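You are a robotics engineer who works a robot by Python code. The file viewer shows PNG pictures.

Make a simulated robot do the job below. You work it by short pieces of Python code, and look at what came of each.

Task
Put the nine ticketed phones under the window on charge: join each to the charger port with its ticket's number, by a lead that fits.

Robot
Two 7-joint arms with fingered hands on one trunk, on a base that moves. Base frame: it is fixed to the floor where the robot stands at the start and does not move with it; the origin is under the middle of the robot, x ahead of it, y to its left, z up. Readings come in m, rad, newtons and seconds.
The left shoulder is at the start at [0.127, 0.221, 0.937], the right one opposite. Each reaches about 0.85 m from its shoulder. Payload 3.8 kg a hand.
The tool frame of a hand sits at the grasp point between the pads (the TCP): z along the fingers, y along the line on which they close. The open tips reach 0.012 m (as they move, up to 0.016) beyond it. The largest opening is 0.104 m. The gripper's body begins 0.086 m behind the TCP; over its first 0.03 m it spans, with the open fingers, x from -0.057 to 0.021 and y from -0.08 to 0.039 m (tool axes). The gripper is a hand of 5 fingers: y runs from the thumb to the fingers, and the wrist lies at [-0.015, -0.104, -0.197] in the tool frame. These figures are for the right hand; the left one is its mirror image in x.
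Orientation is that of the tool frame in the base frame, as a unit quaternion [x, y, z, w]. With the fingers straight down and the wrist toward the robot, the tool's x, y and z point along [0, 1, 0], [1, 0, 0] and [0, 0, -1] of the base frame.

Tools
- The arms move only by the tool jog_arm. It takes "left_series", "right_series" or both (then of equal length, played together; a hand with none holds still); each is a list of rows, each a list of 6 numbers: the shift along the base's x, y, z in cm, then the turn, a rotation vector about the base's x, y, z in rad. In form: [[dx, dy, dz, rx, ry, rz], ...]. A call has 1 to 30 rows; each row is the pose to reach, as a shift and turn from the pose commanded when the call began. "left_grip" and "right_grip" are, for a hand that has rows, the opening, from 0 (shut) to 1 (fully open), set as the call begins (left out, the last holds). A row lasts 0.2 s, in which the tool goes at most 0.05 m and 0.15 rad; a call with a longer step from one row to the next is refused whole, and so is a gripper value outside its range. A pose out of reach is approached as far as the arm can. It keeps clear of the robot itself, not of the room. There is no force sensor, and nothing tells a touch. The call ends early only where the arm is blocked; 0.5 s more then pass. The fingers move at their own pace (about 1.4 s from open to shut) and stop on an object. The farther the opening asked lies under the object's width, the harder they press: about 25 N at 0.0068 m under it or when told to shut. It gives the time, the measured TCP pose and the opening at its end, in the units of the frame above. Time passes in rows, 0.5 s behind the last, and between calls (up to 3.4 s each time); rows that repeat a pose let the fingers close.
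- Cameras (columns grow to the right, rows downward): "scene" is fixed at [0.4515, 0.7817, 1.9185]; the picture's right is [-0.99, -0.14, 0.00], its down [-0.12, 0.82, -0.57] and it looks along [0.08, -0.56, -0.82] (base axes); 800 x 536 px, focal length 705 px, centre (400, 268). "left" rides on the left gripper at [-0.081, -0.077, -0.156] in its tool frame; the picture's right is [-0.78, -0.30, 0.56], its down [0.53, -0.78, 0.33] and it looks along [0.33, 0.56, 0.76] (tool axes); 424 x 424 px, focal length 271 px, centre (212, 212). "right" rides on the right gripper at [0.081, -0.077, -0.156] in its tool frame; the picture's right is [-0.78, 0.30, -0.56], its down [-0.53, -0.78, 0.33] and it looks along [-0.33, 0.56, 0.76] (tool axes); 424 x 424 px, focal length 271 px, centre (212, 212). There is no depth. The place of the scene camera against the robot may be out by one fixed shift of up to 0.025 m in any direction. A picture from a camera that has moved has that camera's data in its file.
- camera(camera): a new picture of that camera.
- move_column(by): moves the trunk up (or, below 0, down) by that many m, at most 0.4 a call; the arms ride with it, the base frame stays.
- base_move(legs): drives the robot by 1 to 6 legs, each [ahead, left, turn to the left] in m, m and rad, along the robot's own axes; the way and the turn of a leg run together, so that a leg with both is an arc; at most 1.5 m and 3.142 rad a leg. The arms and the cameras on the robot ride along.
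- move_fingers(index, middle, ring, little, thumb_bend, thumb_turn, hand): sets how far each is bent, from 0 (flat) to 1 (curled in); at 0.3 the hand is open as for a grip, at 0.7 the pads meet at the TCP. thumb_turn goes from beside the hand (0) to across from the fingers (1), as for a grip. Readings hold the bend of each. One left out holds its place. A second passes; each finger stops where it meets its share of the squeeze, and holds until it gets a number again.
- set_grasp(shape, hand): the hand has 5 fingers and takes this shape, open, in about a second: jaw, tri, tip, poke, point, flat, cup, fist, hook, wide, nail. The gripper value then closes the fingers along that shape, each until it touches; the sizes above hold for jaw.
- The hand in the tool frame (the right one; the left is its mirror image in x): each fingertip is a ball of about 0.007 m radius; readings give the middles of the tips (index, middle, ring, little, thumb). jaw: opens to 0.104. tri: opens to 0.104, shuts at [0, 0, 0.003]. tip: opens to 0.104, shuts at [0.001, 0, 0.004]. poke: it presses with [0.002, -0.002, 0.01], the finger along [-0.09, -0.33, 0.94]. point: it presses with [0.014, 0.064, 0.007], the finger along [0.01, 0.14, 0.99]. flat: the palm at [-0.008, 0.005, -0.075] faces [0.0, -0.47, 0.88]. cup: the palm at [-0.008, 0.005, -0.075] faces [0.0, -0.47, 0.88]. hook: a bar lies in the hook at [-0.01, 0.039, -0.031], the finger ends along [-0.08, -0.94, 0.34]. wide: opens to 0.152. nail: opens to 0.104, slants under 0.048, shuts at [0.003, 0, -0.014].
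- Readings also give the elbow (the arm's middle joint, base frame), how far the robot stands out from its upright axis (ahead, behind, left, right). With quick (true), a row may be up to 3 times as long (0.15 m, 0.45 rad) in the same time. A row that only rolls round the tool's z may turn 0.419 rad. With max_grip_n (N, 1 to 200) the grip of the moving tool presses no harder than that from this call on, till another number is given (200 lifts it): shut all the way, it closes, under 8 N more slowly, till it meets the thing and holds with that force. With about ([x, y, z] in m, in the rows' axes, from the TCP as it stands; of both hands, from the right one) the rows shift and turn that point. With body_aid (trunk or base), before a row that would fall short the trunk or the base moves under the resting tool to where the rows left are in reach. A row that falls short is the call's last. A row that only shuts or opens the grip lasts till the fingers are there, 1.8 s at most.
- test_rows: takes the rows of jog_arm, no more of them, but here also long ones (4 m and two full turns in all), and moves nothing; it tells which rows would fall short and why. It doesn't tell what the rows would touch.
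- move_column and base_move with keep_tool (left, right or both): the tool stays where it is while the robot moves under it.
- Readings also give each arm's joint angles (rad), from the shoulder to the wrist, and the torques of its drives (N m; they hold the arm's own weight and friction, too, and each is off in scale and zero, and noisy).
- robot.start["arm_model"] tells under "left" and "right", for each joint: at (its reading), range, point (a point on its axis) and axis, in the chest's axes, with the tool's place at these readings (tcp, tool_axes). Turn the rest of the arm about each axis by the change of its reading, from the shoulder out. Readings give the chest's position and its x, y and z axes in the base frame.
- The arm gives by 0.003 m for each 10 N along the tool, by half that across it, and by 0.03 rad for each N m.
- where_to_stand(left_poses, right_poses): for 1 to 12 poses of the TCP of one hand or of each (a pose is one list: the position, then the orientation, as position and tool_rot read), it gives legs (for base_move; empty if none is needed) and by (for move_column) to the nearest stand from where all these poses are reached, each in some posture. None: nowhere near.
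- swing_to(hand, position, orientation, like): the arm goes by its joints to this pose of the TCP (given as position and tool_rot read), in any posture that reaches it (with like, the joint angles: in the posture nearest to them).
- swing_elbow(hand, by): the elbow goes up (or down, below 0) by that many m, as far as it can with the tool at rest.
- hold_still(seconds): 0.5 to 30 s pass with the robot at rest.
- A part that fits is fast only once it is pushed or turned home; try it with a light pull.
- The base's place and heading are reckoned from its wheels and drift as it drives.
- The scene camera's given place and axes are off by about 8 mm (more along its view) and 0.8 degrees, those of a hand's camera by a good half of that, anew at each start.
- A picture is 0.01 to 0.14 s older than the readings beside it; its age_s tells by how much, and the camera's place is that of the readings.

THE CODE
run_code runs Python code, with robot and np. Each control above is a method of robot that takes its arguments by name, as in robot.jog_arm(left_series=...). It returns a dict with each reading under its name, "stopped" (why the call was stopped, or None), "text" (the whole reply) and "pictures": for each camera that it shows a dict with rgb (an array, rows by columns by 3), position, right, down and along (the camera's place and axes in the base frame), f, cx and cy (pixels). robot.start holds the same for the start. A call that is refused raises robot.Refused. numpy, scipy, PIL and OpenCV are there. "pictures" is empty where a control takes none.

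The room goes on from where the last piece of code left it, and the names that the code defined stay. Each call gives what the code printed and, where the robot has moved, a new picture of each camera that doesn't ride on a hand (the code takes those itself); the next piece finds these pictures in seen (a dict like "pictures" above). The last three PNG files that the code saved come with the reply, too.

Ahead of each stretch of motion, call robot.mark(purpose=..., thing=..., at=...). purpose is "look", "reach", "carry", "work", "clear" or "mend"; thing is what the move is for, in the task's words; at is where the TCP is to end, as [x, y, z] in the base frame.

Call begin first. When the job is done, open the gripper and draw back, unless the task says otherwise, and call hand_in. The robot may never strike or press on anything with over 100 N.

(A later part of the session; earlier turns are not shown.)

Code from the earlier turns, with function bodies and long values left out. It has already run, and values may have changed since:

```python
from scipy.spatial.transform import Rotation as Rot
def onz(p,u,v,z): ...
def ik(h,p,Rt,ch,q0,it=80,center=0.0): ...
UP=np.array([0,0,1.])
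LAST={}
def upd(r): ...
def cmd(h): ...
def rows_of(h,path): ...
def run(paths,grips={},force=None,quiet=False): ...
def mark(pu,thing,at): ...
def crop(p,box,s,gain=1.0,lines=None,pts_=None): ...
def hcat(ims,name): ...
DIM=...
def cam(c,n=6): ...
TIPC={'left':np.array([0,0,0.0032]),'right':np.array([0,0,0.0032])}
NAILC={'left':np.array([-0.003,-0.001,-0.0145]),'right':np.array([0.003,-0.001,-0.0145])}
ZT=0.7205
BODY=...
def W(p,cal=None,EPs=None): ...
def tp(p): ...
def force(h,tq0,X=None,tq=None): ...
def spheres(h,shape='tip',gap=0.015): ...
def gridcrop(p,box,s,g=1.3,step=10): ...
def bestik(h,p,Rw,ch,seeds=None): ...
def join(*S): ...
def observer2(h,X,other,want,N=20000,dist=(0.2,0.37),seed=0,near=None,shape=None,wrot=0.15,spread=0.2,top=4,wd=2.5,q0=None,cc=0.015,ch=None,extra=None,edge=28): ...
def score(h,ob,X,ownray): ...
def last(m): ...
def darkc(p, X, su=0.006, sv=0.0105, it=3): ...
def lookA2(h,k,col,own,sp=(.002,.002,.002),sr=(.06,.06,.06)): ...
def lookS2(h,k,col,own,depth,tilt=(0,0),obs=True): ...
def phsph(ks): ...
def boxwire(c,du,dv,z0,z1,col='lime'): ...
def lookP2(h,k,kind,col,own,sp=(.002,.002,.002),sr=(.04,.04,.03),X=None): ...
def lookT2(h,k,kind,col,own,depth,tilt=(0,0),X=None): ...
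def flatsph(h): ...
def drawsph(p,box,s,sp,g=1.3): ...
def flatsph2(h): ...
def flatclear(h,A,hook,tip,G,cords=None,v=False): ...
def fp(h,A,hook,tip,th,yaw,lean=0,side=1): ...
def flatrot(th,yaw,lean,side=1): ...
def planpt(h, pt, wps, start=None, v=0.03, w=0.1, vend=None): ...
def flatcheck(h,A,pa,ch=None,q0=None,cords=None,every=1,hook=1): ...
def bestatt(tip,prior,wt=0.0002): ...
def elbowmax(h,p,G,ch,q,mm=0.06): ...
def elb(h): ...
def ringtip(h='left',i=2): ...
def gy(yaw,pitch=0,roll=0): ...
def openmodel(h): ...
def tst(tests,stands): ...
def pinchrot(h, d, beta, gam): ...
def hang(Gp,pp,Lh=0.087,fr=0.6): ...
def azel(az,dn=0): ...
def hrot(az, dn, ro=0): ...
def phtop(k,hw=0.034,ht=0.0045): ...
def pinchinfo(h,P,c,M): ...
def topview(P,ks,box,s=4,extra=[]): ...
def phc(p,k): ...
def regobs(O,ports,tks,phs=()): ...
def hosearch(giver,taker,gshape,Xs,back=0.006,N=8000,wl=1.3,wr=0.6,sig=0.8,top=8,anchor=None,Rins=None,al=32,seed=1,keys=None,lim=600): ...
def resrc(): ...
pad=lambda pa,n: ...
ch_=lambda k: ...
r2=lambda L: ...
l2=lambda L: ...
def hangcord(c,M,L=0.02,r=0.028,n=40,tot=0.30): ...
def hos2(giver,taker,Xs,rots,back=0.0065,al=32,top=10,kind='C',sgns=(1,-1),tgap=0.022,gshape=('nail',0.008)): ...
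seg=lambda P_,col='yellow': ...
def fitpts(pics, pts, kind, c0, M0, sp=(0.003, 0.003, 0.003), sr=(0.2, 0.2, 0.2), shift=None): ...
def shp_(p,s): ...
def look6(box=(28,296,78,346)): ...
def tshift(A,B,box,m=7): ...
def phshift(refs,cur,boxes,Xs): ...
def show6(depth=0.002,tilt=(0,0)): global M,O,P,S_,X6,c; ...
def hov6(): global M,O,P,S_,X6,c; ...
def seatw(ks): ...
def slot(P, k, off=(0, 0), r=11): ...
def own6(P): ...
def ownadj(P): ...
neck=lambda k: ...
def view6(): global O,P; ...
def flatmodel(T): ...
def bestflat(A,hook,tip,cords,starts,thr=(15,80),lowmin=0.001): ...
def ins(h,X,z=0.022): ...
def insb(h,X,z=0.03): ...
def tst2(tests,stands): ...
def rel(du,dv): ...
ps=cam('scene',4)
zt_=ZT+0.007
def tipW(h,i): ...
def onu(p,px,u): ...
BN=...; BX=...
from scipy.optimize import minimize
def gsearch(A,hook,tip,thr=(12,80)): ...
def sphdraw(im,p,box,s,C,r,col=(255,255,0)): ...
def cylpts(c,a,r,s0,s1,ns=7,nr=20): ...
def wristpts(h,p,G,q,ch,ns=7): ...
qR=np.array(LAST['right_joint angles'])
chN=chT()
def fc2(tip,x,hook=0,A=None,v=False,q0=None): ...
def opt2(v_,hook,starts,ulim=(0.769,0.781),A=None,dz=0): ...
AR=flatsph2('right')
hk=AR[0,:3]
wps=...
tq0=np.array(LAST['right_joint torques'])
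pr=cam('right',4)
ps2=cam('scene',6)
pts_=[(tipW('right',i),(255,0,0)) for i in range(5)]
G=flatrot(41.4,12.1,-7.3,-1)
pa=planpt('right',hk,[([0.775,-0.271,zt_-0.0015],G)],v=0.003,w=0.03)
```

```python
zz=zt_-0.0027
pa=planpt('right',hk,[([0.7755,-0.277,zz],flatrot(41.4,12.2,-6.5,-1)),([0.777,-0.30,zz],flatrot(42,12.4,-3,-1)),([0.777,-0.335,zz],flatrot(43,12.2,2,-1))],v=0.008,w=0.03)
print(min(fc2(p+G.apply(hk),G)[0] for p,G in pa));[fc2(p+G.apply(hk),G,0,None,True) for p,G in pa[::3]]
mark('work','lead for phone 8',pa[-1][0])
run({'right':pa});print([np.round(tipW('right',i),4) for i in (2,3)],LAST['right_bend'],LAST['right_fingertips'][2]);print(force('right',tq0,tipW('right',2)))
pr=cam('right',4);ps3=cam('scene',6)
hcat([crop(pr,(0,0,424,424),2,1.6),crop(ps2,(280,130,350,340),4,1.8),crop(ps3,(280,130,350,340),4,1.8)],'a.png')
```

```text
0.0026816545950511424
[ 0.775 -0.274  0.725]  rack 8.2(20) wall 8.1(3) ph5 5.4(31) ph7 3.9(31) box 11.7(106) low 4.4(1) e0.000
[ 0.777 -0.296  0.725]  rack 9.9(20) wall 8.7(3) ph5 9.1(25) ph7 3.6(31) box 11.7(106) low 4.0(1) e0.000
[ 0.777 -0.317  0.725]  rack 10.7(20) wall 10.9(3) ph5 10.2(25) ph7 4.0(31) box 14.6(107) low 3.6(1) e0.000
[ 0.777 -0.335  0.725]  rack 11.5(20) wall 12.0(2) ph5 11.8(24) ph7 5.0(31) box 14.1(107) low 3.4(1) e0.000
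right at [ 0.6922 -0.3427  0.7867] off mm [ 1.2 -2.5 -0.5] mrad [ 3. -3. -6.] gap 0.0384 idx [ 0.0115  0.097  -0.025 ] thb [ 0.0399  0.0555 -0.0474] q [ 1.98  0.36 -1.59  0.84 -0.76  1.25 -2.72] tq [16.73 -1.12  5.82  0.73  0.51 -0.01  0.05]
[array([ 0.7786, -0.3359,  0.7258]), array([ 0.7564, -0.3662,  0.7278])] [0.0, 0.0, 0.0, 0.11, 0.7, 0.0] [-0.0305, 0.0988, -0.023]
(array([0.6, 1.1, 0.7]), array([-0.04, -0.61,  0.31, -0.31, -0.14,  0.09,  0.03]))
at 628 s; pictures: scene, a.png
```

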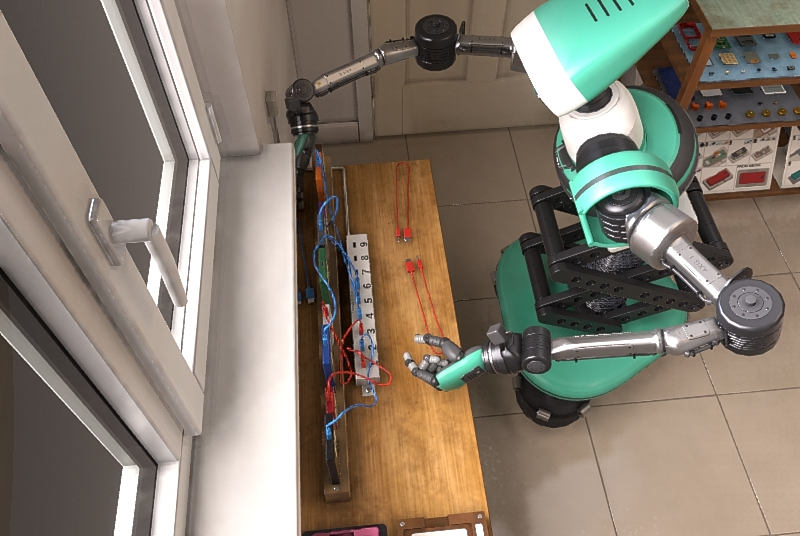

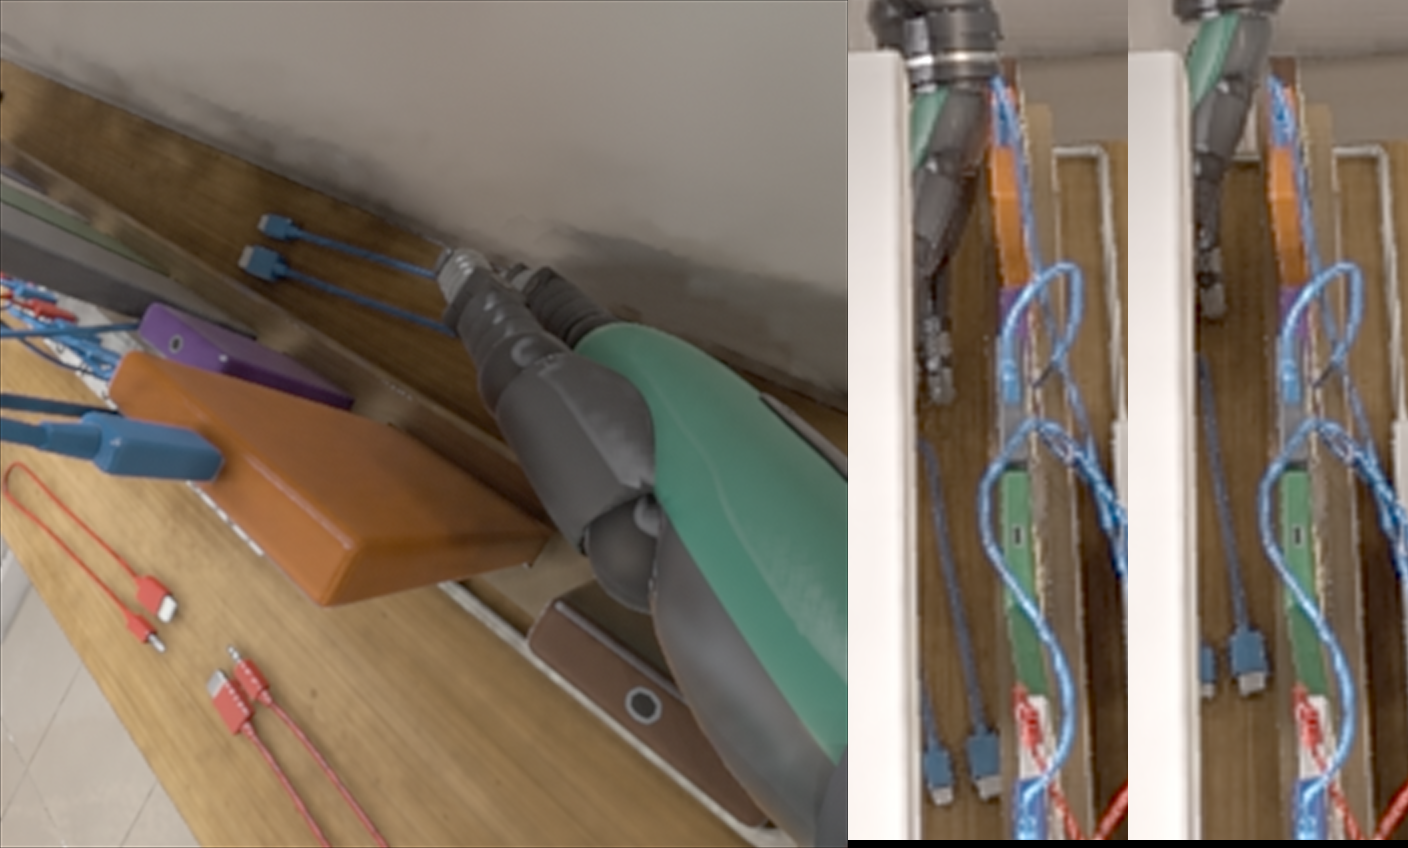

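```python
for px in[(310,169),(318,168.5),(342,168)]: print(np.round(onz(W(ps),*px,ZT+0.003),4))
zz=zt_-0.003
pa=planpt('right',hk,[([0.775,-0.37,zz],flatrot(44,11.5,4,-1)),([0.772,-0.41,zz],flatrot(46,11.5,5,-1)),([0.770,-0.455,zz],flatrot(52,12.5,5,-1))],v=0.012,w=0.04)
print(min(fc2(p+G.apply(hk),G)[0] for p,G in pa));[fc2(p+G.apply(hk),G,0,None,True) for p,G in pa[::3]+pa[-1:]]
print(robot.test_rows(right_series=rows_of('right',pa))['text'][:100])
```

```text
[ 0.736  -0.4811  0.7235]
[ 0.7175 -0.4808  0.7235]
[ 0.6622 -0.4768  0.7235]
0.006533076142674245
[ 0.777 -0.34   0.725]  rack 11.6(20) wall 12.4(2) ph5 13.8(24) ph7 6.5(31) box 13.9(107) low 3.4(1) e0.000
[ 0.775 -0.373  0.724]  rack 11.1(20) wall 15.2(2) ph7 9.7(24) low 3.7(1) e0.000
[ 0.772 -0.406  0.724]  rack 12.9(20) ph7 9.8(24) low 4.4(1) e0.000
[ 0.771 -0.439  0.724]   low 6.4(1) e0.000
[ 0.77  -0.455  0.724]   low 6.6(2) e0.000
every row is in reach
right fingertips at the last pose, as now bent (base frame): [[0.853, -0.232,
at 628 s; pictures: scene
```

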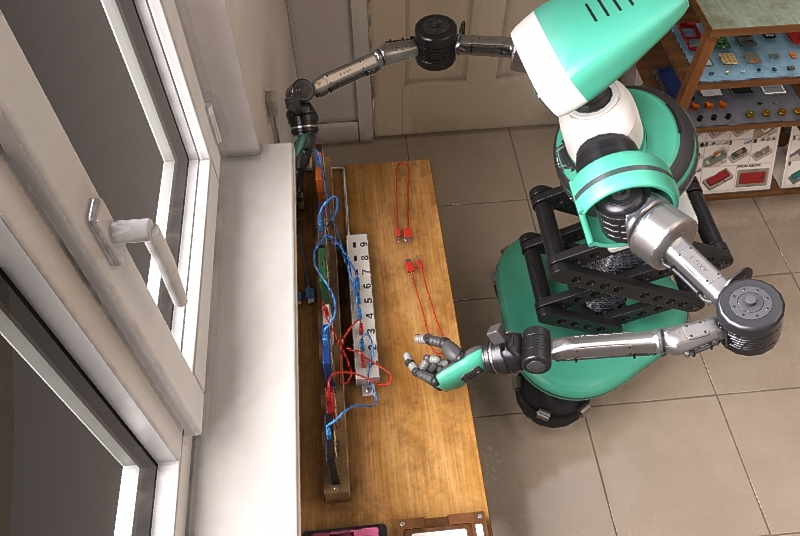

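```python
mark('work','lead for phone 8',pa[-1][0])
run({'right':pa});print([np.round(tipW('right',i),4) for i in (1,2,3)],LAST['right_bend'],LAST['right_fingertips'][2]);print(force('right',tq0,tipW('right',2)))
pr=cam('right',4);ps3=cam('scene',6)
hcat([crop(pr,(0,0,424,424),2,1.6),crop(ps3,(280,100,380,310),4,1.8)],'a.png')
```

```text
right at [ 0.6863 -0.4531  0.7875] off mm [ 2.4 -0.2  0.4] mrad [ 6. -5. -4.] gap 0.0384 idx [ 0.0115  0.097  -0.025 ] thb [ 0.0399  0.0555 -0.0474] q [ 2.05  0.51 -1.66  0.85 -0.82  1.43 -2.8 ] tq [16.35 -1.09  5.73  0.5   0.49 -0.09  0.  ]
[array([ 0.7775, -0.4325,  0.732 ]), array([ 0.7727, -0.4545,  0.726 ]), array([ 0.7521, -0.4846,  0.7323])] [0.0, 0.0, 0.0, 0.12, 0.7, 0.0] [-0.0317, 0.0984, -0.0236]
(array([0.1, 0.9, 1. ]), array([-0.3 , -0.58,  0.31, -0.47, -0.07,  0.11, -0.02]))
at 630 s; pictures: scene, a.png
```

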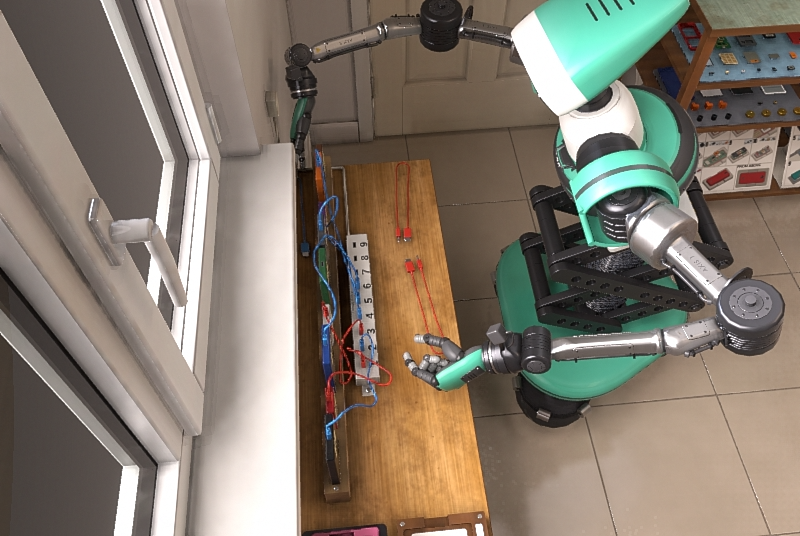

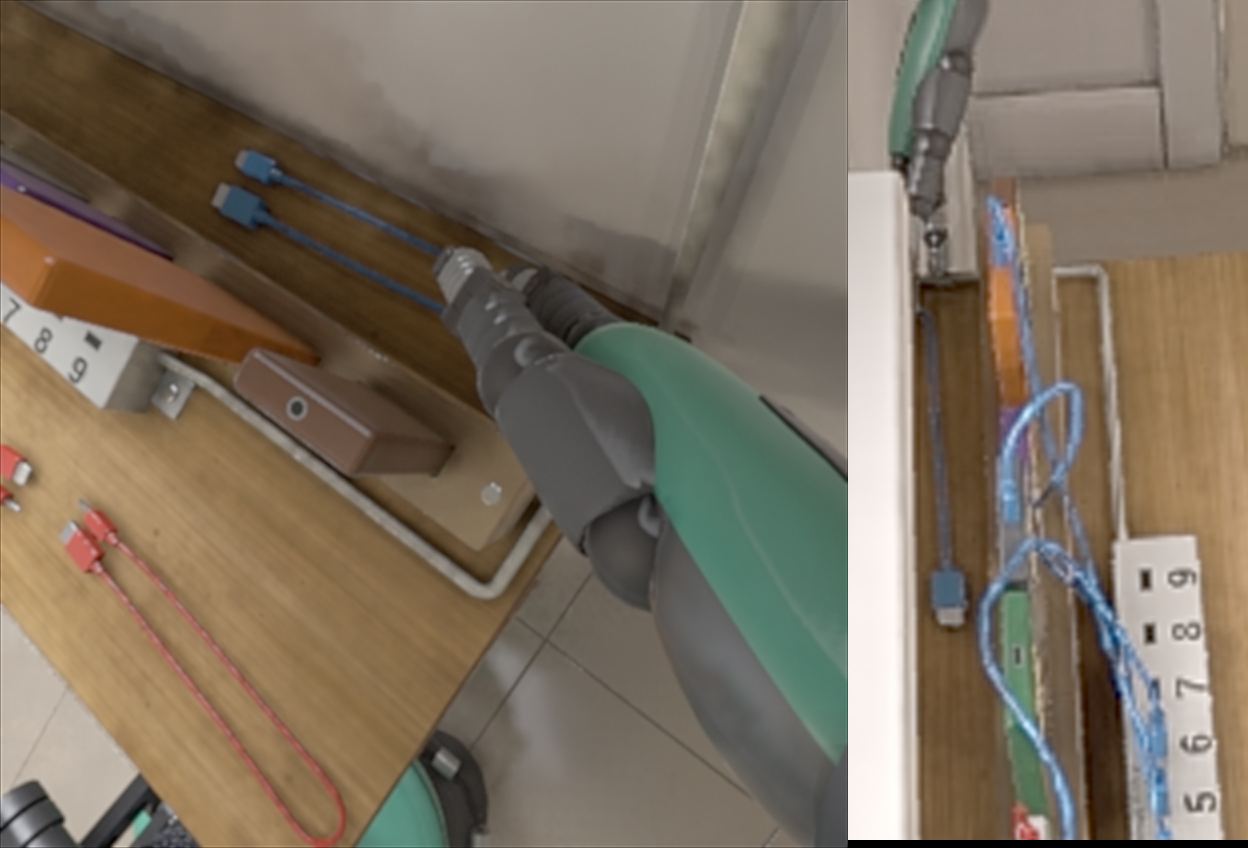

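```python
pa=planpt('right',hk,[([0.769,-0.486,zz],flatrot(53,13,5,-1))],v=0.006,w=0.04)
mark('work','lead for phone 8',pa[-1][0])
run({'right':pa});print([np.round(tipW('right',i),4) for i in (1,2,3)],LAST['right_bend'],LAST['right_fingertips'][2]);print(force('right',tq0,tipW('right',2)))
pr=cam('right',4);ps4=cam('scene',6)
hcat([crop(pr,(0,0,424,424),2,1.6),crop(ps3,(285,140,335,270),7,1.8),crop(ps4,(285,140,335,270),7,1.8)],'a.png')
```

```text
right at [ 0.6829 -0.4784  0.7899] off mm [-0.3  3.7  2.5] mrad [14. -5. 14.] gap 0.0384 idx [ 0.0115  0.097  -0.025 ] thb [ 0.0399  0.0555 -0.0474] q [ 2.05  0.55 -1.65  0.85 -0.83  1.47 -2.84] tq [15.02  1.83  4.23 -1.04 -0.56  0.25  0.24]
[array([ 0.7737, -0.4574,  0.734 ]), array([ 0.7696, -0.4756,  0.7322]), array([ 0.7484, -0.5087,  0.7346])] [0.0, 0.0, 0.0, 0.12, 0.7, 0.0] [-0.0261, 0.0979, -0.0242]
(array([0.7, 5.5, 2.5]), array([-0.6 , -0.38,  0.38, -0.56, -0.  ,  0.11, -0.04]))
at 632 s; pictures: scene, a.png
```

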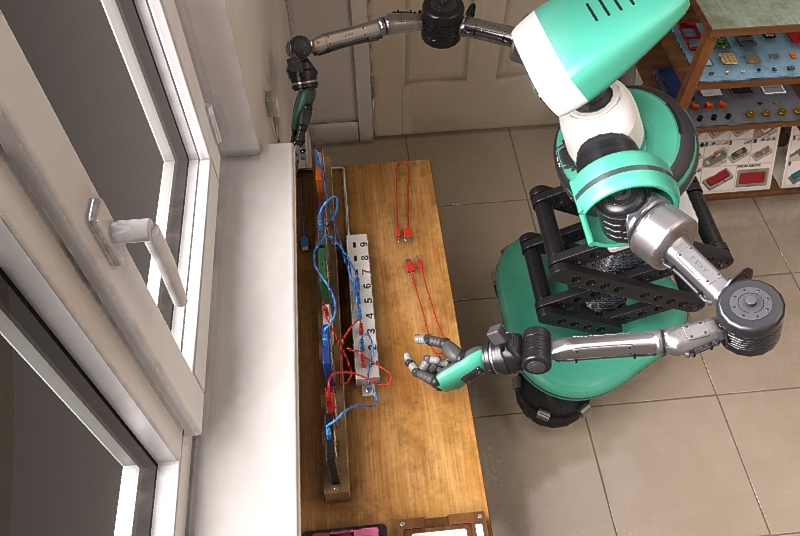

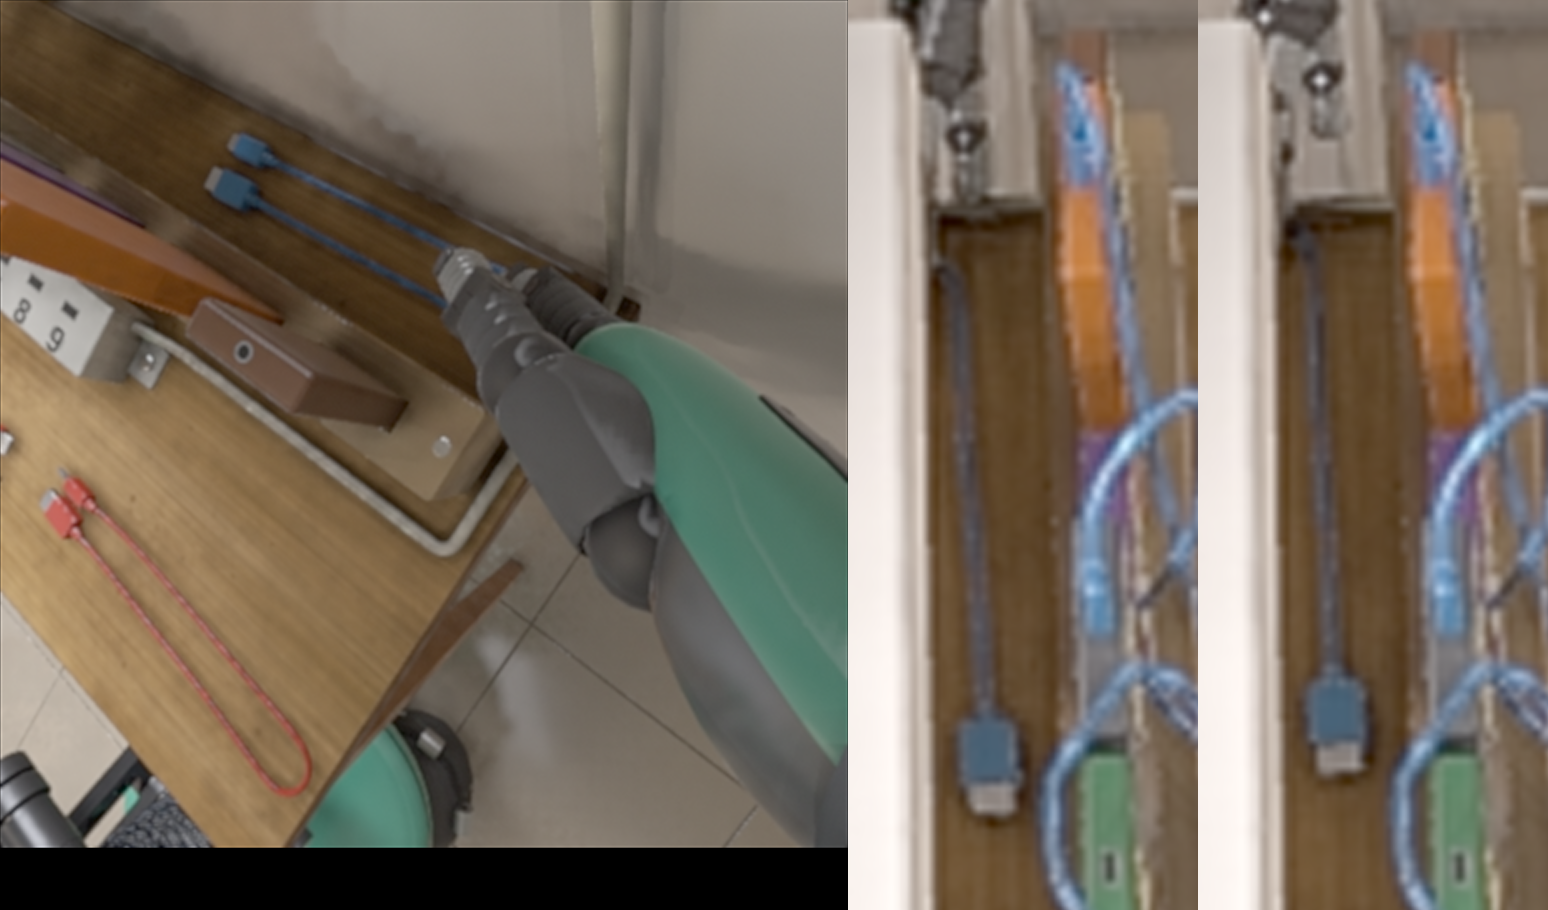

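```python
print(NAILC,TIPC,DIM)
for px in[(103,88),(116,94),(125,100),(116,71),(126,76),(134,81),(170,126),(215,148),(180,103),(220,123)]: print(px,np.round(onz(W(pr),*px,ZT+0.004),4))
```

```text
{'left': array([-0.003 , -0.001 , -0.0145]), 'right': array([ 0.003 , -0.001 , -0.0145])} {'left': array([0.    , 0.    , 0.0032]), 'right': array([0.    , 0.    , 0.0032])} {'A': {'L': 0.0225, 'W': 0.015, 'H': 0.0075, 'ml': 0.009, 'mw': 0.012, 'mh': 0.0045}, 'B': {'L': 0.0205, 'W': 0.008, 'H': 0.008, 'ml': 0.0132, 'mw': 0.0026, 'mh': 0.0026}, 'C': {'L': 0.02, 'W': 0.0115, 'H': 0.006, 'ml': 0.007, 'mw': 0.0083, 'mh': 0.0025}}
(103, 88) [ 0.7505 -0.2444  0.7245]
(116, 94) [ 0.7522 -0.2656  0.7245]
(125, 100) [ 0.7516 -0.281   0.7245]
(116, 71) [ 0.7743 -0.2496  0.7245]
(126, 76) [ 0.7748 -0.2659  0.7245]
(134, 81) [ 0.7743 -0.2792  0.7245]
(170, 126) [ 0.7524 -0.3487  0.7245]
(215, 148) [ 0.7562 -0.405   0.7245]
(180, 103) [ 0.7774 -0.3452  0.7245]
(220, 123) [ 0.779  -0.3958  0.7245]
at 632 s; pictures: none, as the robot has not moved
```

```python
print(np.round(BODY,3).tolist())
def clr(h,X,G,A,off,skipn=5):
    p=np.array(X)-G.apply(off);C=p+G.apply(A[:,:3]);r=A[:,3]
    d=np.linalg.norm(np.maximum(np.maximum(BX[None,:,0::2]-C[:,None],C[:,None]-BX[None,:,1::2]),0),axis=2)-r[:,None];d[[0,3],0]=9;d[:skipn,0]+=0.01
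    i,j=np.unravel_index(d.argmin(),d.shape);return d[i,j],int(i),BN[j]
def prot(h,yaz,gam,beta=0):
    y=azel(yaz);z=-UP;R0=Rot.from_matrix(np.array([np.cross(y,z),y,z]).T);return R0*Rot.from_euler('x',beta,degrees=True)*Rot.from_euler('y',gam,degrees=True)
for h in('right','left'):
  A=spheres(h,'tip',0.026)
  for v_ in(-0.27,-0.30,-0.33,-0.36,-0.39,-0.42,-0.45):
    row=[]
    for yaz in(-30,0,30,60,90,120,150):
        best=(-1,)
        for u_ in(0.738,0.746,0.754,0.762,0.77):
            for gam in range(-60,61,10):
                for beta in(-8,0,8):
                    c=clr(h,[u_,v_,ZT+0.007],prot(h,yaz,gam,beta),A,TIPC[h])
                    if c[0]>best[0]: best=(c[0],u_,gam,beta,c[2])
        row.append('%3d:%3.0f u%.0f g%d b%d %s'%(yaz,best[0]*1e3,best[1]*1e3-700,*best[2:]))
    print(h,v_,' | '.join(row))
```

```text
[[0.008, 0.022, -0.072, 0.011], [-0.011, 0.02, -0.022, 0.009], [-0.028, 0.017, -0.025, 0.009], [-0.043, 0.01, -0.034, 0.009], [-0.011, -0.005, -0.027, 0.008], [-0.027, -0.007, -0.032, 0.008], [-0.04, -0.008, -0.04, 0.008], [-0.011, 0.025, -0.048, 0.01], [-0.028, 0.022, -0.05, 0.01], [-0.045, 0.015, -0.055, 0.01], [0.0, 0.014, -0.078, 0.021], [0.0, -0.008, -0.096, 0.021], [0.0, -0.03, -0.115, 0.021], [-0.036, 0.014, -0.078, 0.021], [-0.036, -0.008, -0.096, 0.021], [-0.036, -0.03, -0.115, 0.021], [0.0, -0.04, -0.055, 0.016], [0.005, -0.035, -0.08, 0.018], [-0.015, -0.055, -0.135, 0.036], [-0.015, -0.08, -0.165, 0.04], [-0.015, -0.104, -0.197, 0.052], [0.084, -0.08, -0.165, 0.023], [0.045, -0.07, -0.155, 0.013]]
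right -0.27 -30: -8 u62 g0 b8 wall |   0:-11 u62 g-10 b0 ph9 |  30: -8 u62 g-20 b8 ph9 |  60:-12 u38 g10 b8 wall |  90: -5 u62 g-10 b0 wall | 120: -6 u70 g-30 b0 ph7 | 150:-20 u46 g-30 b8 wall
right -0.3 -30: -9 u54 g-10 b8 sill |   0:-14 u46 g-20 b8 ph9 |  30:-11 u38 g30 b8 wall |  60:-10 u46 g10 b-8 wall |  90: -3 u38 g0 b8 wall | 120: -8 u62 g-20 b8 rack | 150:-21 u38 g-60 b-8 rack
right -0.33 -30:-10 u62 g-20 b0 ph4 |   0:-13 u70 g20 b8 wall |  30:-10 u38 g20 b8 rack |  60: -8 u38 g10 b0 rack |  90: -3 u38 g0 b8 wall | 120:-11 u70 g-30 b8 ph5 | 150:-20 u46 g-50 b0 ph5
right -0.36 -30:-14 u38 g-30 b8 ph5 |   0: -9 u62 g10 b8 ph5 |  30:-10 u38 g10 b8 rack |  60: -5 u46 g0 b0 ph7 |  90: -4 u54 g-10 b8 box | 120:-10 u62 g-30 b-8 box | 150:-20 u70 g-50 b8 wall
right -0.39 -30:-10 u38 g-40 b8 rack |   0: -6 u54 g0 b8 ph5 |  30: -9 u46 g20 b0 rack |  60: -5 u54 g-10 b8 ph7 |  90: -1 u54 g-10 b-8 ph7 | 120: -6 u70 g-30 b0 ph7 | 150:-20 u70 g-50 b8 wall
right -0.42 -30: -6 u70 g30 b8 wall |   0: -6 u54 g30 b8 rack |  30: -7 u54 g-10 b8 ph7 |  60: -5 u54 g-10 b8 ph7 |  90:  1 u54 g-10 b-8 mains | 120: -6 u70 g-30 b0 ph7 | 150:-10 u38 g-60 b-8 rack
right -0.45 -30: -3 u54 g-10 b8 mains |   0: -6 u62 g30 b-8 mains |  30: -5 u46 g20 b-8 rack |  60: -0 u54 g-10 b0 mains |  90:  2 u54 g-10 b8 mains | 120: -3 u70 g-30 b0 rack | 150: -9 u38 g-60 b-8 rack
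left -0.27 -30: -7 u54 g10 b8 ph9 |   0: -6 u54 g0 b8 ph9 |  30: -9 u70 g-10 b8 wall |  60:-14 u38 g-40 b8 rack |  90:-16 u38 g-40 b-8 rack | 120:-16 u38 g-60 b8 rack | 150:-21 u38 g-50 b-8 ph5
left -0.3 -30:-10 u46 g0 b8 rack |   0: -9 u54 g-10 b8 ph9 |  30: -9 u46 g60 b-8 rack |  60:-15 u38 g-50 b0 charger |  90:-16 u38 g-60 b-8 rack | 120:-15 u46 g-40 b8 ph5 | 150:-21 u38 g-50 b-8 ph5
left -0.33 -30:-12 u54 g-10 b0 ph9 |   0:-13 u70 g-20 b8 wall |  30: -6 u46 g30 b8 wall |  60:-12 u38 g-50 b-8 rack |  90:-16 u38 g-60 b-8 rack | 120:-15 u46 g-50 b0 rack | 150:-21 u38 g-60 b8 ph7
left -0.36 -30:-13 u38 g-20 b8 sill |   0:-12 u70 g60 b0 rack |  30: -6 u46 g30 b8 wall |  60:-12 u38 g-50 b-8 rack |  90:-13 u38 g-40 b8 ph7 | 120:-14 u54 g-50 b0 ph7 | 150:-21 u38 g-60 b-8 rack
left -0.39 -30:-10 u62 g20 b8 ph5 |   0: -7 u54 g20 b8 ph7 |  30: -3 u54 g10 b8 wall |  60:-12 u38 g-50 b-8 rack |  90:-13 u38 g-10 b8 ph7 | 120:-12 u46 g-50 b-8 rack | 150:-16 u38 g-50 b8 rack
left -0.42 -30: -7 u54 g10 b8 ph7 |   0: -6 u54 g30 b8 rack |  30: -3 u54 g10 b8 wall |  60:-12 u38 g-50 b-8 rack |  90:-11 u38 g-40 b8 rack | 120: -9 u38 g-50 b8 rack | 150:-10 u38 g-60 b-8 rack
left -0.45 -30: -5 u70 g60 b8 rack |   0: -4 u54 g60 b8 mains |  30: -1 u54 g20 b-8 mains |  60:-10 u62 g0 b-8 ph7 |  90:-10 u38 g-60 b-8 rack | 120: -9 u38 g-50 b8 rack | 150: -9 u38 g-60 b-8 rack
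at 632 s; pictures: none, as the robot has not moved
```

```python
def clr2(h,X,G,A,off,v=False,q0=None,ch=None):
    ch=chN if ch is None else ch
    p=np.array(X)-G.apply(off);keep=np.ones(len(A),bool);keep[23:26]=False;idx=np.where(keep)[0];C=p+G.apply(A[keep,:3]);r=A[keep,3].copy();r[idx==26]=0.021
    q,e,m,pts=ik(h,p,G,ch,qS if q0 is None else q0,15,0.0);P_,_,_=wristpts(h,p,G,q,ch,4)
    C=np.vstack([C,P_]);r=np.r_[r,np.zeros(len(P_))];idx=np.r_[idx,np.full(len(P_)//2,106),np.full(len(P_)//2,107)]
    D=np.maximum(BX[None,:,0::2]-C[:,None],C[:,None]-BX[None,:,1::2]);d=np.linalg.norm(np.maximum(D,0),axis=2)+np.minimum(D.max(2),0)-r[:,None];d[[0,3],0]=9;d[:5,0]+=0.01
    if v: print(np.round(X,3),' '.join('%s %.1f(%d)'%(BN[j],1e3*d[:,j].min(),idx[d[:,j].argmin()]) for j in range(len(BN)) if d[:,j].min()<0.012),'e%.3f'%e,np.round(q,1))
    return d.min()-e
G=prot('right',90,-5);qS,e,m=bestik('right',np.array([0.748,-0.41,0.7275])-G.apply(NAILC['right']),G,chN,[qR,[2,0.5,-1.6,0.9,-0.8,1.4,-1.2]]);print(np.round(qS,2),e,m)
AN=spheres('right','nail',0.024)
for v_ in(-0.30,-0.33,-0.36,-0.39,-0.42,-0.445):
    row=[]
    for yaz in(50,65,80,90,100,115):
        best=None
        for s in([748,-5,0],[742,5,4]):
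            f=lambda x:-clr2('right',[x[0]/1000,v_,ZT+0.0078],prot('right',yaz,x[1],x[2]),AN,NAILC['right'])+0.002*max(0,abs(x[2])-5)
            s=np.array(s,float);r_=minimize(f,s,method='Nelder-Mead',options=dict(xatol=0.3,fatol=1e-4,initial_simplex=np.array([s,s+[5,0,0],s+[0,6,0],s+[0,0,3]])))
            if best is None or r_.fun<best.fun: best=r_
        row.append('%3d:%5.1f u%.0f g%.0f b%.0f'%(yaz,-best.fun*1e3,*best.x))
    print(v_,' | '.join(row))
```

```text
[ 2.01  0.27 -1.72  0.69 -0.85  1.19  1.8 ] 6.413181136101723e-06 0.6513640641392757
-0.3  50:-10.1 u760 g-5 b-5 |  65: -6.5 u757 g-10 b-5 |  80: -2.1 u746 g-5 b5 |  90:  0.6 u745 g-7 b4 | 100:  1.7 u753 g-15 b-3 | 115: -5.4 u759 g-22 b5
-0.33  50: -9.7 u761 g-7 b-5 |  65: -6.6 u757 g-10 b-5 |  80: -1.7 u750 g-9 b-1 |  90:  2.6 u746 g-7 b1 | 100:  2.7 u751 g-10 b-0 | 115: -4.0 u760 g-20 b4
-0.36  50: -9.5 u762 g-8 b-5 |  65: -6.4 u759 g-13 b-4 |  80: -1.6 u752 g-11 b2 |  90:  2.7 u748 g-8 b1 | 100:  2.2 u751 g-12 b-1 | 115: -1.2 u765 g-24 b-4
-0.39  50: -9.3 u764 g-11 b-5 |  65: -6.5 u758 g-11 b-5 |  80: -1.6 u751 g-10 b3 |  90:  2.7 u747 g-8 b4 | 100:  2.8 u752 g-12 b-5 | 115: -1.3 u765 g-23 b-2
-0.42  50: -9.1 u765 g-13 b-5 |  65: -6.5 u758 g-11 b-5 |  80: -1.6 u751 g-10 b3 |  90:  2.7 u747 g-8 b1 | 100:  2.8 u751 g-11 b-2 | 115: -1.0 u764 g-22 b-2
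-0.445  50: -3.2 u742 g-3 b-5 |  65:  1.9 u743 g-6 b-5 |  80:  3.0 u744 g-7 b2 |  90:  2.7 u749 g-11 b-2 | 100:  0.8 u750 g-15 b-5 | 115: -2.4 u761 g-24 b-4
at 632 s; pictures: none, as the robot has not moved
```

```python
pc,Gc=cmd('right');tip=pc+Gc.apply(hk)
pa=planpt('right',hk,[([0.769,-0.478,zt_+0.012],None),([0.772,-0.45,zt_+0.018],flatrot(48,12.3,4,-1))],v=0.014,w=0.05)
print(min(fc2(p+G.apply(hk),G)[0] for p,G in pa))
mark('reach','lead for phone 8',pa[-1][0])
run({'right':pa})
upd(robot.move_fingers(ring=0.15,little=0.16,hand='right'));AR=flatsph2('right');AR[35,3]=0.021;hk=AR[0,:3];print(np.round(AR[:3,:3],4))
pr=cam('right',5);ps4=cam('scene',8)
hcat([gridcrop(pr,(90,60,170,130),11,1.9,10),gridcrop(ps4,(290,215,330,265),15,1.9,5)],'a.png')
print([np.round(tipW('right',i),4) for i in (1,2,3)])
```

```text
0.011069106372482944
right at [ 0.6862 -0.4516  0.8102] off mm [ 0.4 -0.1  2.4] mrad [ 1.  1. -1.] gap 0.0384 idx [ 0.0115  0.097  -0.025 ] thb [ 0.0399  0.0555 -0.0474] q [ 2.05  0.52 -1.61  0.85 -0.8   1.44 -2.8 ] tq [16.68 -1.76  6.48  0.57  0.83 -0.15 -0.05]
[[-0.0298  0.0821 -0.0105]
 [-0.051   0.066  -0.0258]
 [-0.0104  0.1065 -0.0189]]
[array([ 0.7774, -0.4284,  0.7558]), array([ 0.7518, -0.4476,  0.7516]), array([ 0.7479, -0.478 ,  0.754 ])]
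at 635 s; pictures: scene, a.png
```

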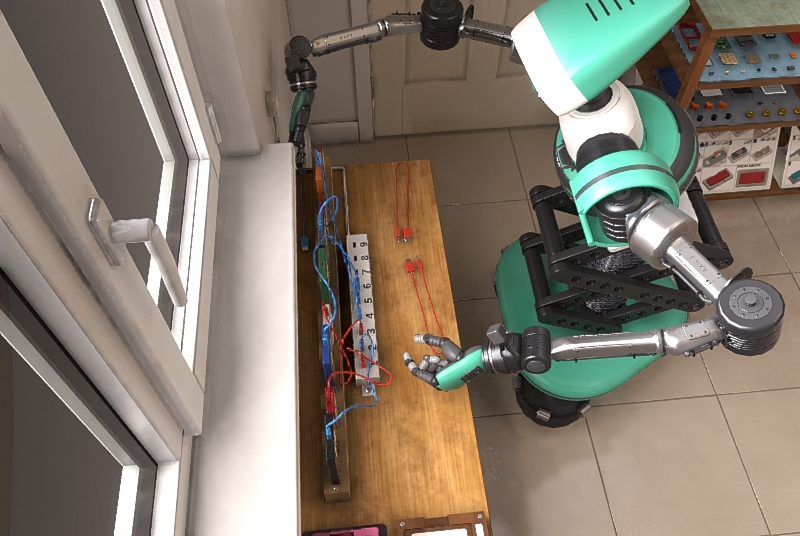

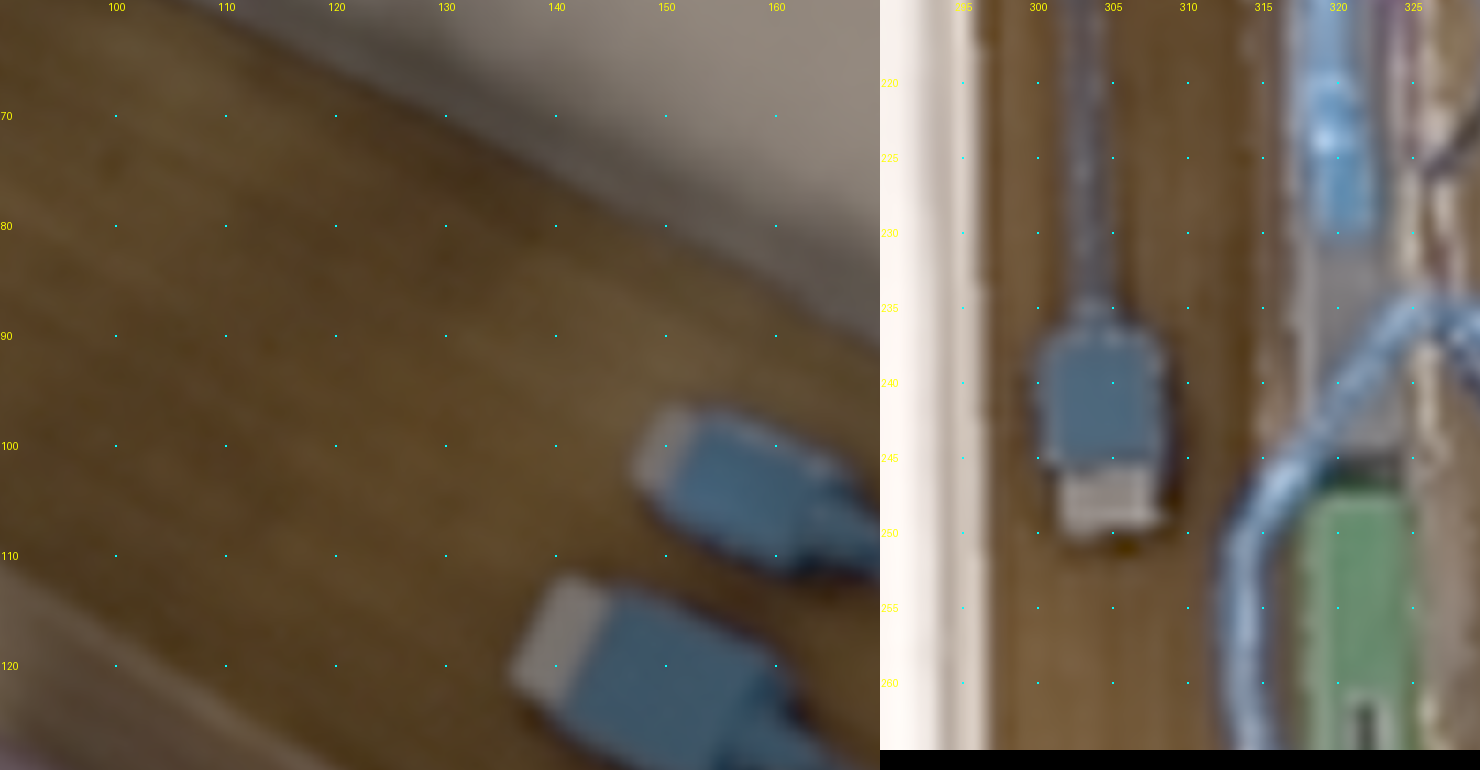

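```python
print(np.round(onz(W(pr),150,120.3,ZT+0.0075),4),np.round(onz(W(ps4),304.2,240.5,ZT+0.0075),4))
def opt3(tip,starts,hook=0,lowmin=0.001,bias=0.002):
    out=[];BXs=BX.copy()
    for nm in('ph5','ph7'): BX[BN.index(nm),1]-=bias
    BX[BN.index('box'),0]-=bias
    try:
        def f(x):
            m,low=fc2(tip,x,hook);return -m+3*max(0,lowmin-low)
        for s in starts:
            s=np.array(s,float);r=minimize(f,s,method='Nelder-Mead',options=dict(xatol=0.1,fatol=2e-5,initial_simplex=np.array([s,s+[4,0,0],s+[0,3,0],s+[0,0,6]])));out.append((round(-r.fun,4),np.round(r.x,1).tolist()))
    finally: BX[:]=BXs
    b=max(out);fc2(tip,b[1],hook,None,True);return b
for tip in([0.752,-0.264,zt_+0.0125],[0.752,-0.264,zt_+0.0075],[0.752,-0.28,zt_+0.0135],[0.753,-0.30,zt_+0.0135],[0.753,-0.30,zt_+0.0075],[0.754,-0.33,zt_+0.0075],[0.755,-0.37,zt_+0.0075]):
    opt3(tip,[(41,11,-7),(43,12,2)],lowmin=0.0)
```

```text
[ 0.7546 -0.2679  0.728 ] [ 0.7526 -0.2701  0.728 ]
[ 0.752 -0.264  0.74 ] [43.7 11.8  0.7] rack 11.7(19) ph5 1.2(31) ph7 7.8(31) box 4.9(106) low 0.0(1) e0.000
[ 0.752 -0.264  0.735] [44.3 11.9  1.9] rack 11.4(20) sill 15.3(35) ph5 1.2(31) ph7 8.6(31) box 5.4(106) low 0.4(1) e0.000
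[ 0.752 -0.28   0.741] [47.1 13.5  0.3] rack 11.9(19) wall 15.2(3) ph5 2.2(25) ph7 2.5(31) box 6.0(106) low 1.8(1) e0.000
[ 0.753 -0.3    0.741] [43.7 11.2  1.4] rack 13.8(19) wall 15.6(2) ph5 3.2(25) ph7 3.3(31) box 7.0(106) low 0.0(1) e0.000
[ 0.753 -0.3    0.735] [43.6 10.4 -8.8] rack 10.2(20) wall 10.2(3) ph5 12.7(25) ph7 3.5(31) box 6.3(106) low -0.0(1) e0.000
[ 0.754 -0.33   0.735] [43.6 10.3  6.1] rack 15.3(20) ph5 6.7(24) ph7 6.6(31) box 10.6(107) low 0.1(1) e0.000
[ 0.755 -0.37   0.735] [43.7  9.1  5.9] wall 15.8(2) ph7 14.1(24) low 0.2(1) e0.000
at 635 s; pictures: none, as the robot has not moved
```

```python
wps=[([0.754,-0.39,zt_+0.017],flatrot(44,10,4,-1)),([0.755,-0.33,zt_+0.013],flatrot(43,10.8,0,-1)),([0.755,-0.295,zt_+0.012],flatrot(43,11.2,-4,-1)),([0.7545,-0.268,zt_+0.0115],flatrot(43,11.3,-5,-1))]
pa=planpt('right',hk,wps,v=0.016,w=0.04,vend=0.005)
for p,G in pa[3:]: fc2(p+G.apply(hk),G,0,None,True)
fc2([0.7545,-0.268,zt_+0.006],(43,11.3,-5),0,None,True)
```

```text
[ 0.754 -0.395  0.745]  wall 16.0(2) low 0.4(1) e0.000
[ 0.754 -0.38   0.744]  wall 15.5(2) low 0.1(1) e0.000
[ 0.755 -0.365  0.743]  wall 14.8(2) ph7 15.6(27) low -0.1(1) e0.000
[ 0.755 -0.35   0.742]  wall 14.1(2) ph7 10.6(30) box 11.9(107) low -0.2(1) e0.000
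[ 0.755 -0.335  0.741]  rack 15.6(19) wall 13.5(2) ph5 14.5(24) ph7 7.1(31) box 9.5(107) low -0.3(1) e0.000
[ 0.755 -0.32   0.74 ]  rack 14.8(19) wall 12.9(3) ph5 12.1(24) ph7 5.3(31) box 8.9(107) low -0.4(1) e0.000
[ 0.755 -0.306  0.74 ]  rack 13.9(19) wall 11.5(3) ph5 9.2(25) ph7 4.6(31) box 8.7(106) low -0.4(1) e0.000
[ 0.755 -0.291  0.739]  rack 13.4(19) wall 10.7(3) ph5 9.6(25) ph7 4.2(31) box 4.9(106) low -0.4(1) e0.000
[ 0.755 -0.278  0.739]  rack 12.9(19) wall 10.6(3) ph5 7.9(30) ph7 4.0(31) box 4.1(106) mains 13.9(106) low -0.4(1) e0.000
[ 0.755 -0.271  0.739]  rack 12.6(19) wall 10.7(3) ph5 6.0(31) ph7 5.6(31) box 4.2(106) mains 14.0(106) low -0.4(1) e0.000
[ 0.754 -0.268  0.739]  rack 12.5(19) wall 10.7(3) ph5 4.9(31) ph7 6.7(31) box 4.2(106) mains 14.0(106) low -0.4(1) e0.000
[ 0.754 -0.268  0.734] [43.  11.3 -5. ] rack 10.2(20) wall 10.7(3) ph5 4.9(31) ph7 6.7(31) box 5.9(106) mains 14.2(106) low -0.4(1) e0.000
at 635 s; pictures: none, as the robot has not moved
```

```python
wps=[([0.754,-0.39,zt_+0.017],flatrot(44,10,4,-1)),([0.755,-0.33,zt_+0.013],flatrot(42.3,11,0,-1)),([0.755,-0.295,zt_+0.012],flatrot(41.8,11.5,-4,-1)),([0.7545,-0.268,zt_+0.0115],flatrot(41.6,11.7,-5,-1))]
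pa=planpt('right',hk,wps,v=0.016,w=0.04,vend=0.005)
for p,G in pa[8:]: fc2(p+G.apply(hk),G,0,None,True)
m=min(fc2(p+G.apply(hk),G)[0] for p,G in pa);print(m)
if m>0.0028:
    mark('reach','lead for phone 8',pa[-1][0]);run({'right':pa});tq0=np.array(LAST['right_joint torques'])
    pr=cam('right',4);ps5=cam('scene',8);print([np.round(tipW('right',i),4) for i in (1,2,3)])
    pts_=[(tipW('right',i),(255,0,0)) for i in range(4)]
    hcat([crop(pr,(150,80,330,260),5,1.9,pts_=pts_),crop(ps5,(290,200,330,260),15,1.9,pts_=pts_)],'a.png')
```

```text
[ 0.755 -0.32   0.74 ]  rack 14.4(19) wall 12.9(3) ph5 11.6(24) ph7 4.5(31) box 10.9(107) low -0.9(1) e0.000
[ 0.755 -0.306  0.74 ]  rack 13.4(19) wall 11.5(3) ph5 8.9(25) ph7 3.8(31) box 11.4(107) low -1.0(1) e0.000
[ 0.755 -0.291  0.739]  rack 12.7(19) wall 10.7(3) ph5 8.6(25) ph7 3.2(31) box 7.7(106) low -1.1(1) e0.000
[ 0.755 -0.278  0.739]  rack 12.1(20) wall 10.6(3) ph5 7.1(30) ph7 2.7(31) box 7.5(106) low -1.1(1) e0.000
[ 0.755 -0.271  0.739]  rack 11.7(20) wall 10.6(3) ph5 5.8(31) ph7 3.7(31) box 7.8(106) low -1.1(1) e0.000
[ 0.754 -0.268  0.739]  rack 11.6(20) wall 10.7(3) ph5 4.5(31) ph7 4.6(31) box 7.9(106) low -1.1(1) e0.000
0.002654831298608669
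at 635 s; pictures: none, as the robot has not moved
```

```python
mark('reach','lead for phone 8',pa[-1][0]);run({'right':pa});tq0=np.array(LAST['right_joint torques'])
pr=cam('right',4);ps5=cam('scene',8);print([np.round(tipW('right',i),4) for i in (1,2,3)])
pts_=[(tipW('right',i),(255,0,0)) for i in range(4)]
hcat([crop(pr,(150,80,330,260),5,1.9,pts_=pts_),crop(ps5,(290,200,330,260),15,1.9,pts_=pts_)],'a.png')
```

```text
right at [ 0.6953 -0.2745  0.8018] off mm [ 1.8 -0.4 -0.3] mrad [-4.  1. -3.] gap 0.0387 idx [ 0.0115  0.097  -0.025 ] thb [ 0.0399  0.0555 -0.0474] q [ 1.99  0.21 -1.59  0.75 -0.73  1.2  -2.58] tq [17.76 -1.04  6.29  1.33  0.81 -0.32 -0.1 ]
[array([ 0.784 , -0.2529,  0.7428]), array([ 0.7542, -0.2689,  0.7389]), array([ 0.7493, -0.2987,  0.7376])]
at 638 s; pictures: scene, a.png
```

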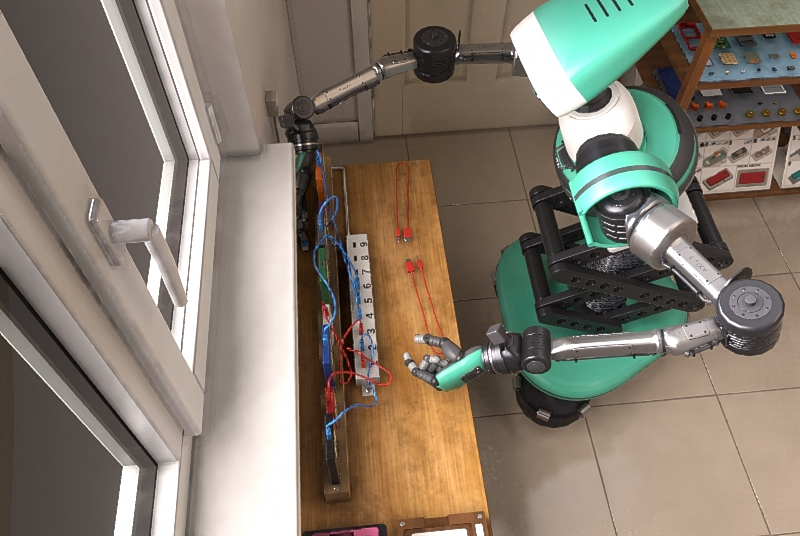

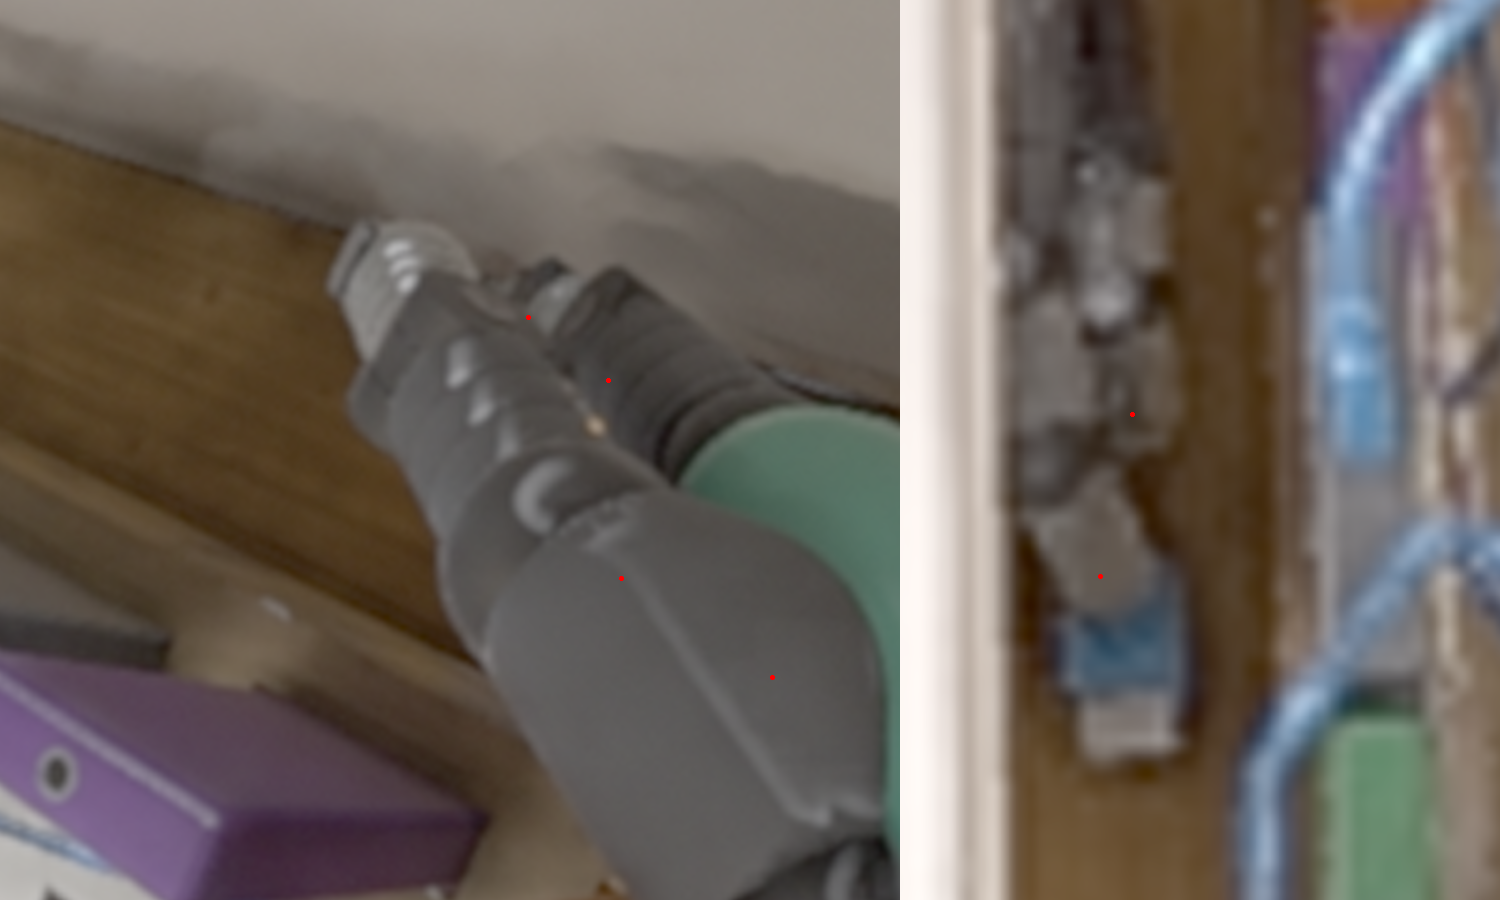

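```python
za=zt_+0.0048
pa=planpt('right',hk,[([0.7545,-0.268,za],flatrot(42,11.6,-5,-1))],v=0.0035,w=0.04)
mark('work','lead for phone 8',pa[-1][0])
run({'right':pa},quiet=True);print([np.round(tipW('right',i),4) for i in (1,2,3)],LAST['right_bend'],LAST['right_fingertips'][2],force('right',tq0,tipW('right',2))[0])
pa=planpt('right',hk,[([0.755,-0.303,za],flatrot(43,11.2,-3,-1))],v=0.007,w=0.04);print(min(fc2(p+G.apply(hk),G)[0] for p,G in pa))
run({'right':pa},quiet=True);print([np.round(tipW('right',i),4) for i in (1,2,3)],LAST['right_bend'],LAST['right_fingertips'][2],force('right',tq0,tipW('right',2))[0])
pr=cam('right',4);ps6=cam('scene',8)
pts_=[(tipW('right',i),(255,0,0)) for i in range(4)]
hcat([crop(pr,(150,80,330,260),5,1.9,pts_=pts_),crop(ps6,(290,160,330,270),9,1.9,pts_=pts_)],'a.png')
```

```text
[array([ 0.7858, -0.2528,  0.7384]), array([ 0.7535, -0.2669,  0.7365]), array([ 0.7508, -0.2985,  0.7329])] [0.0, 0.0, 0.16, 0.16, 0.73, 0.06] [-0.0278, 0.0781, -0.0075] [-0.5 -0.5  4.1]
0.0032267052090533687
[array([ 0.7833, -0.2863,  0.7369]), array([ 0.7534, -0.3034,  0.733 ]), array([ 0.7501, -0.3333,  0.7318])] [0.0, 0.0, 0.15, 0.16, 0.73, 0.06] [-0.03, 0.0796, -0.0091] [ 0.   0.4 -0.1]
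at 641 s; pictures: scene, a.png
```

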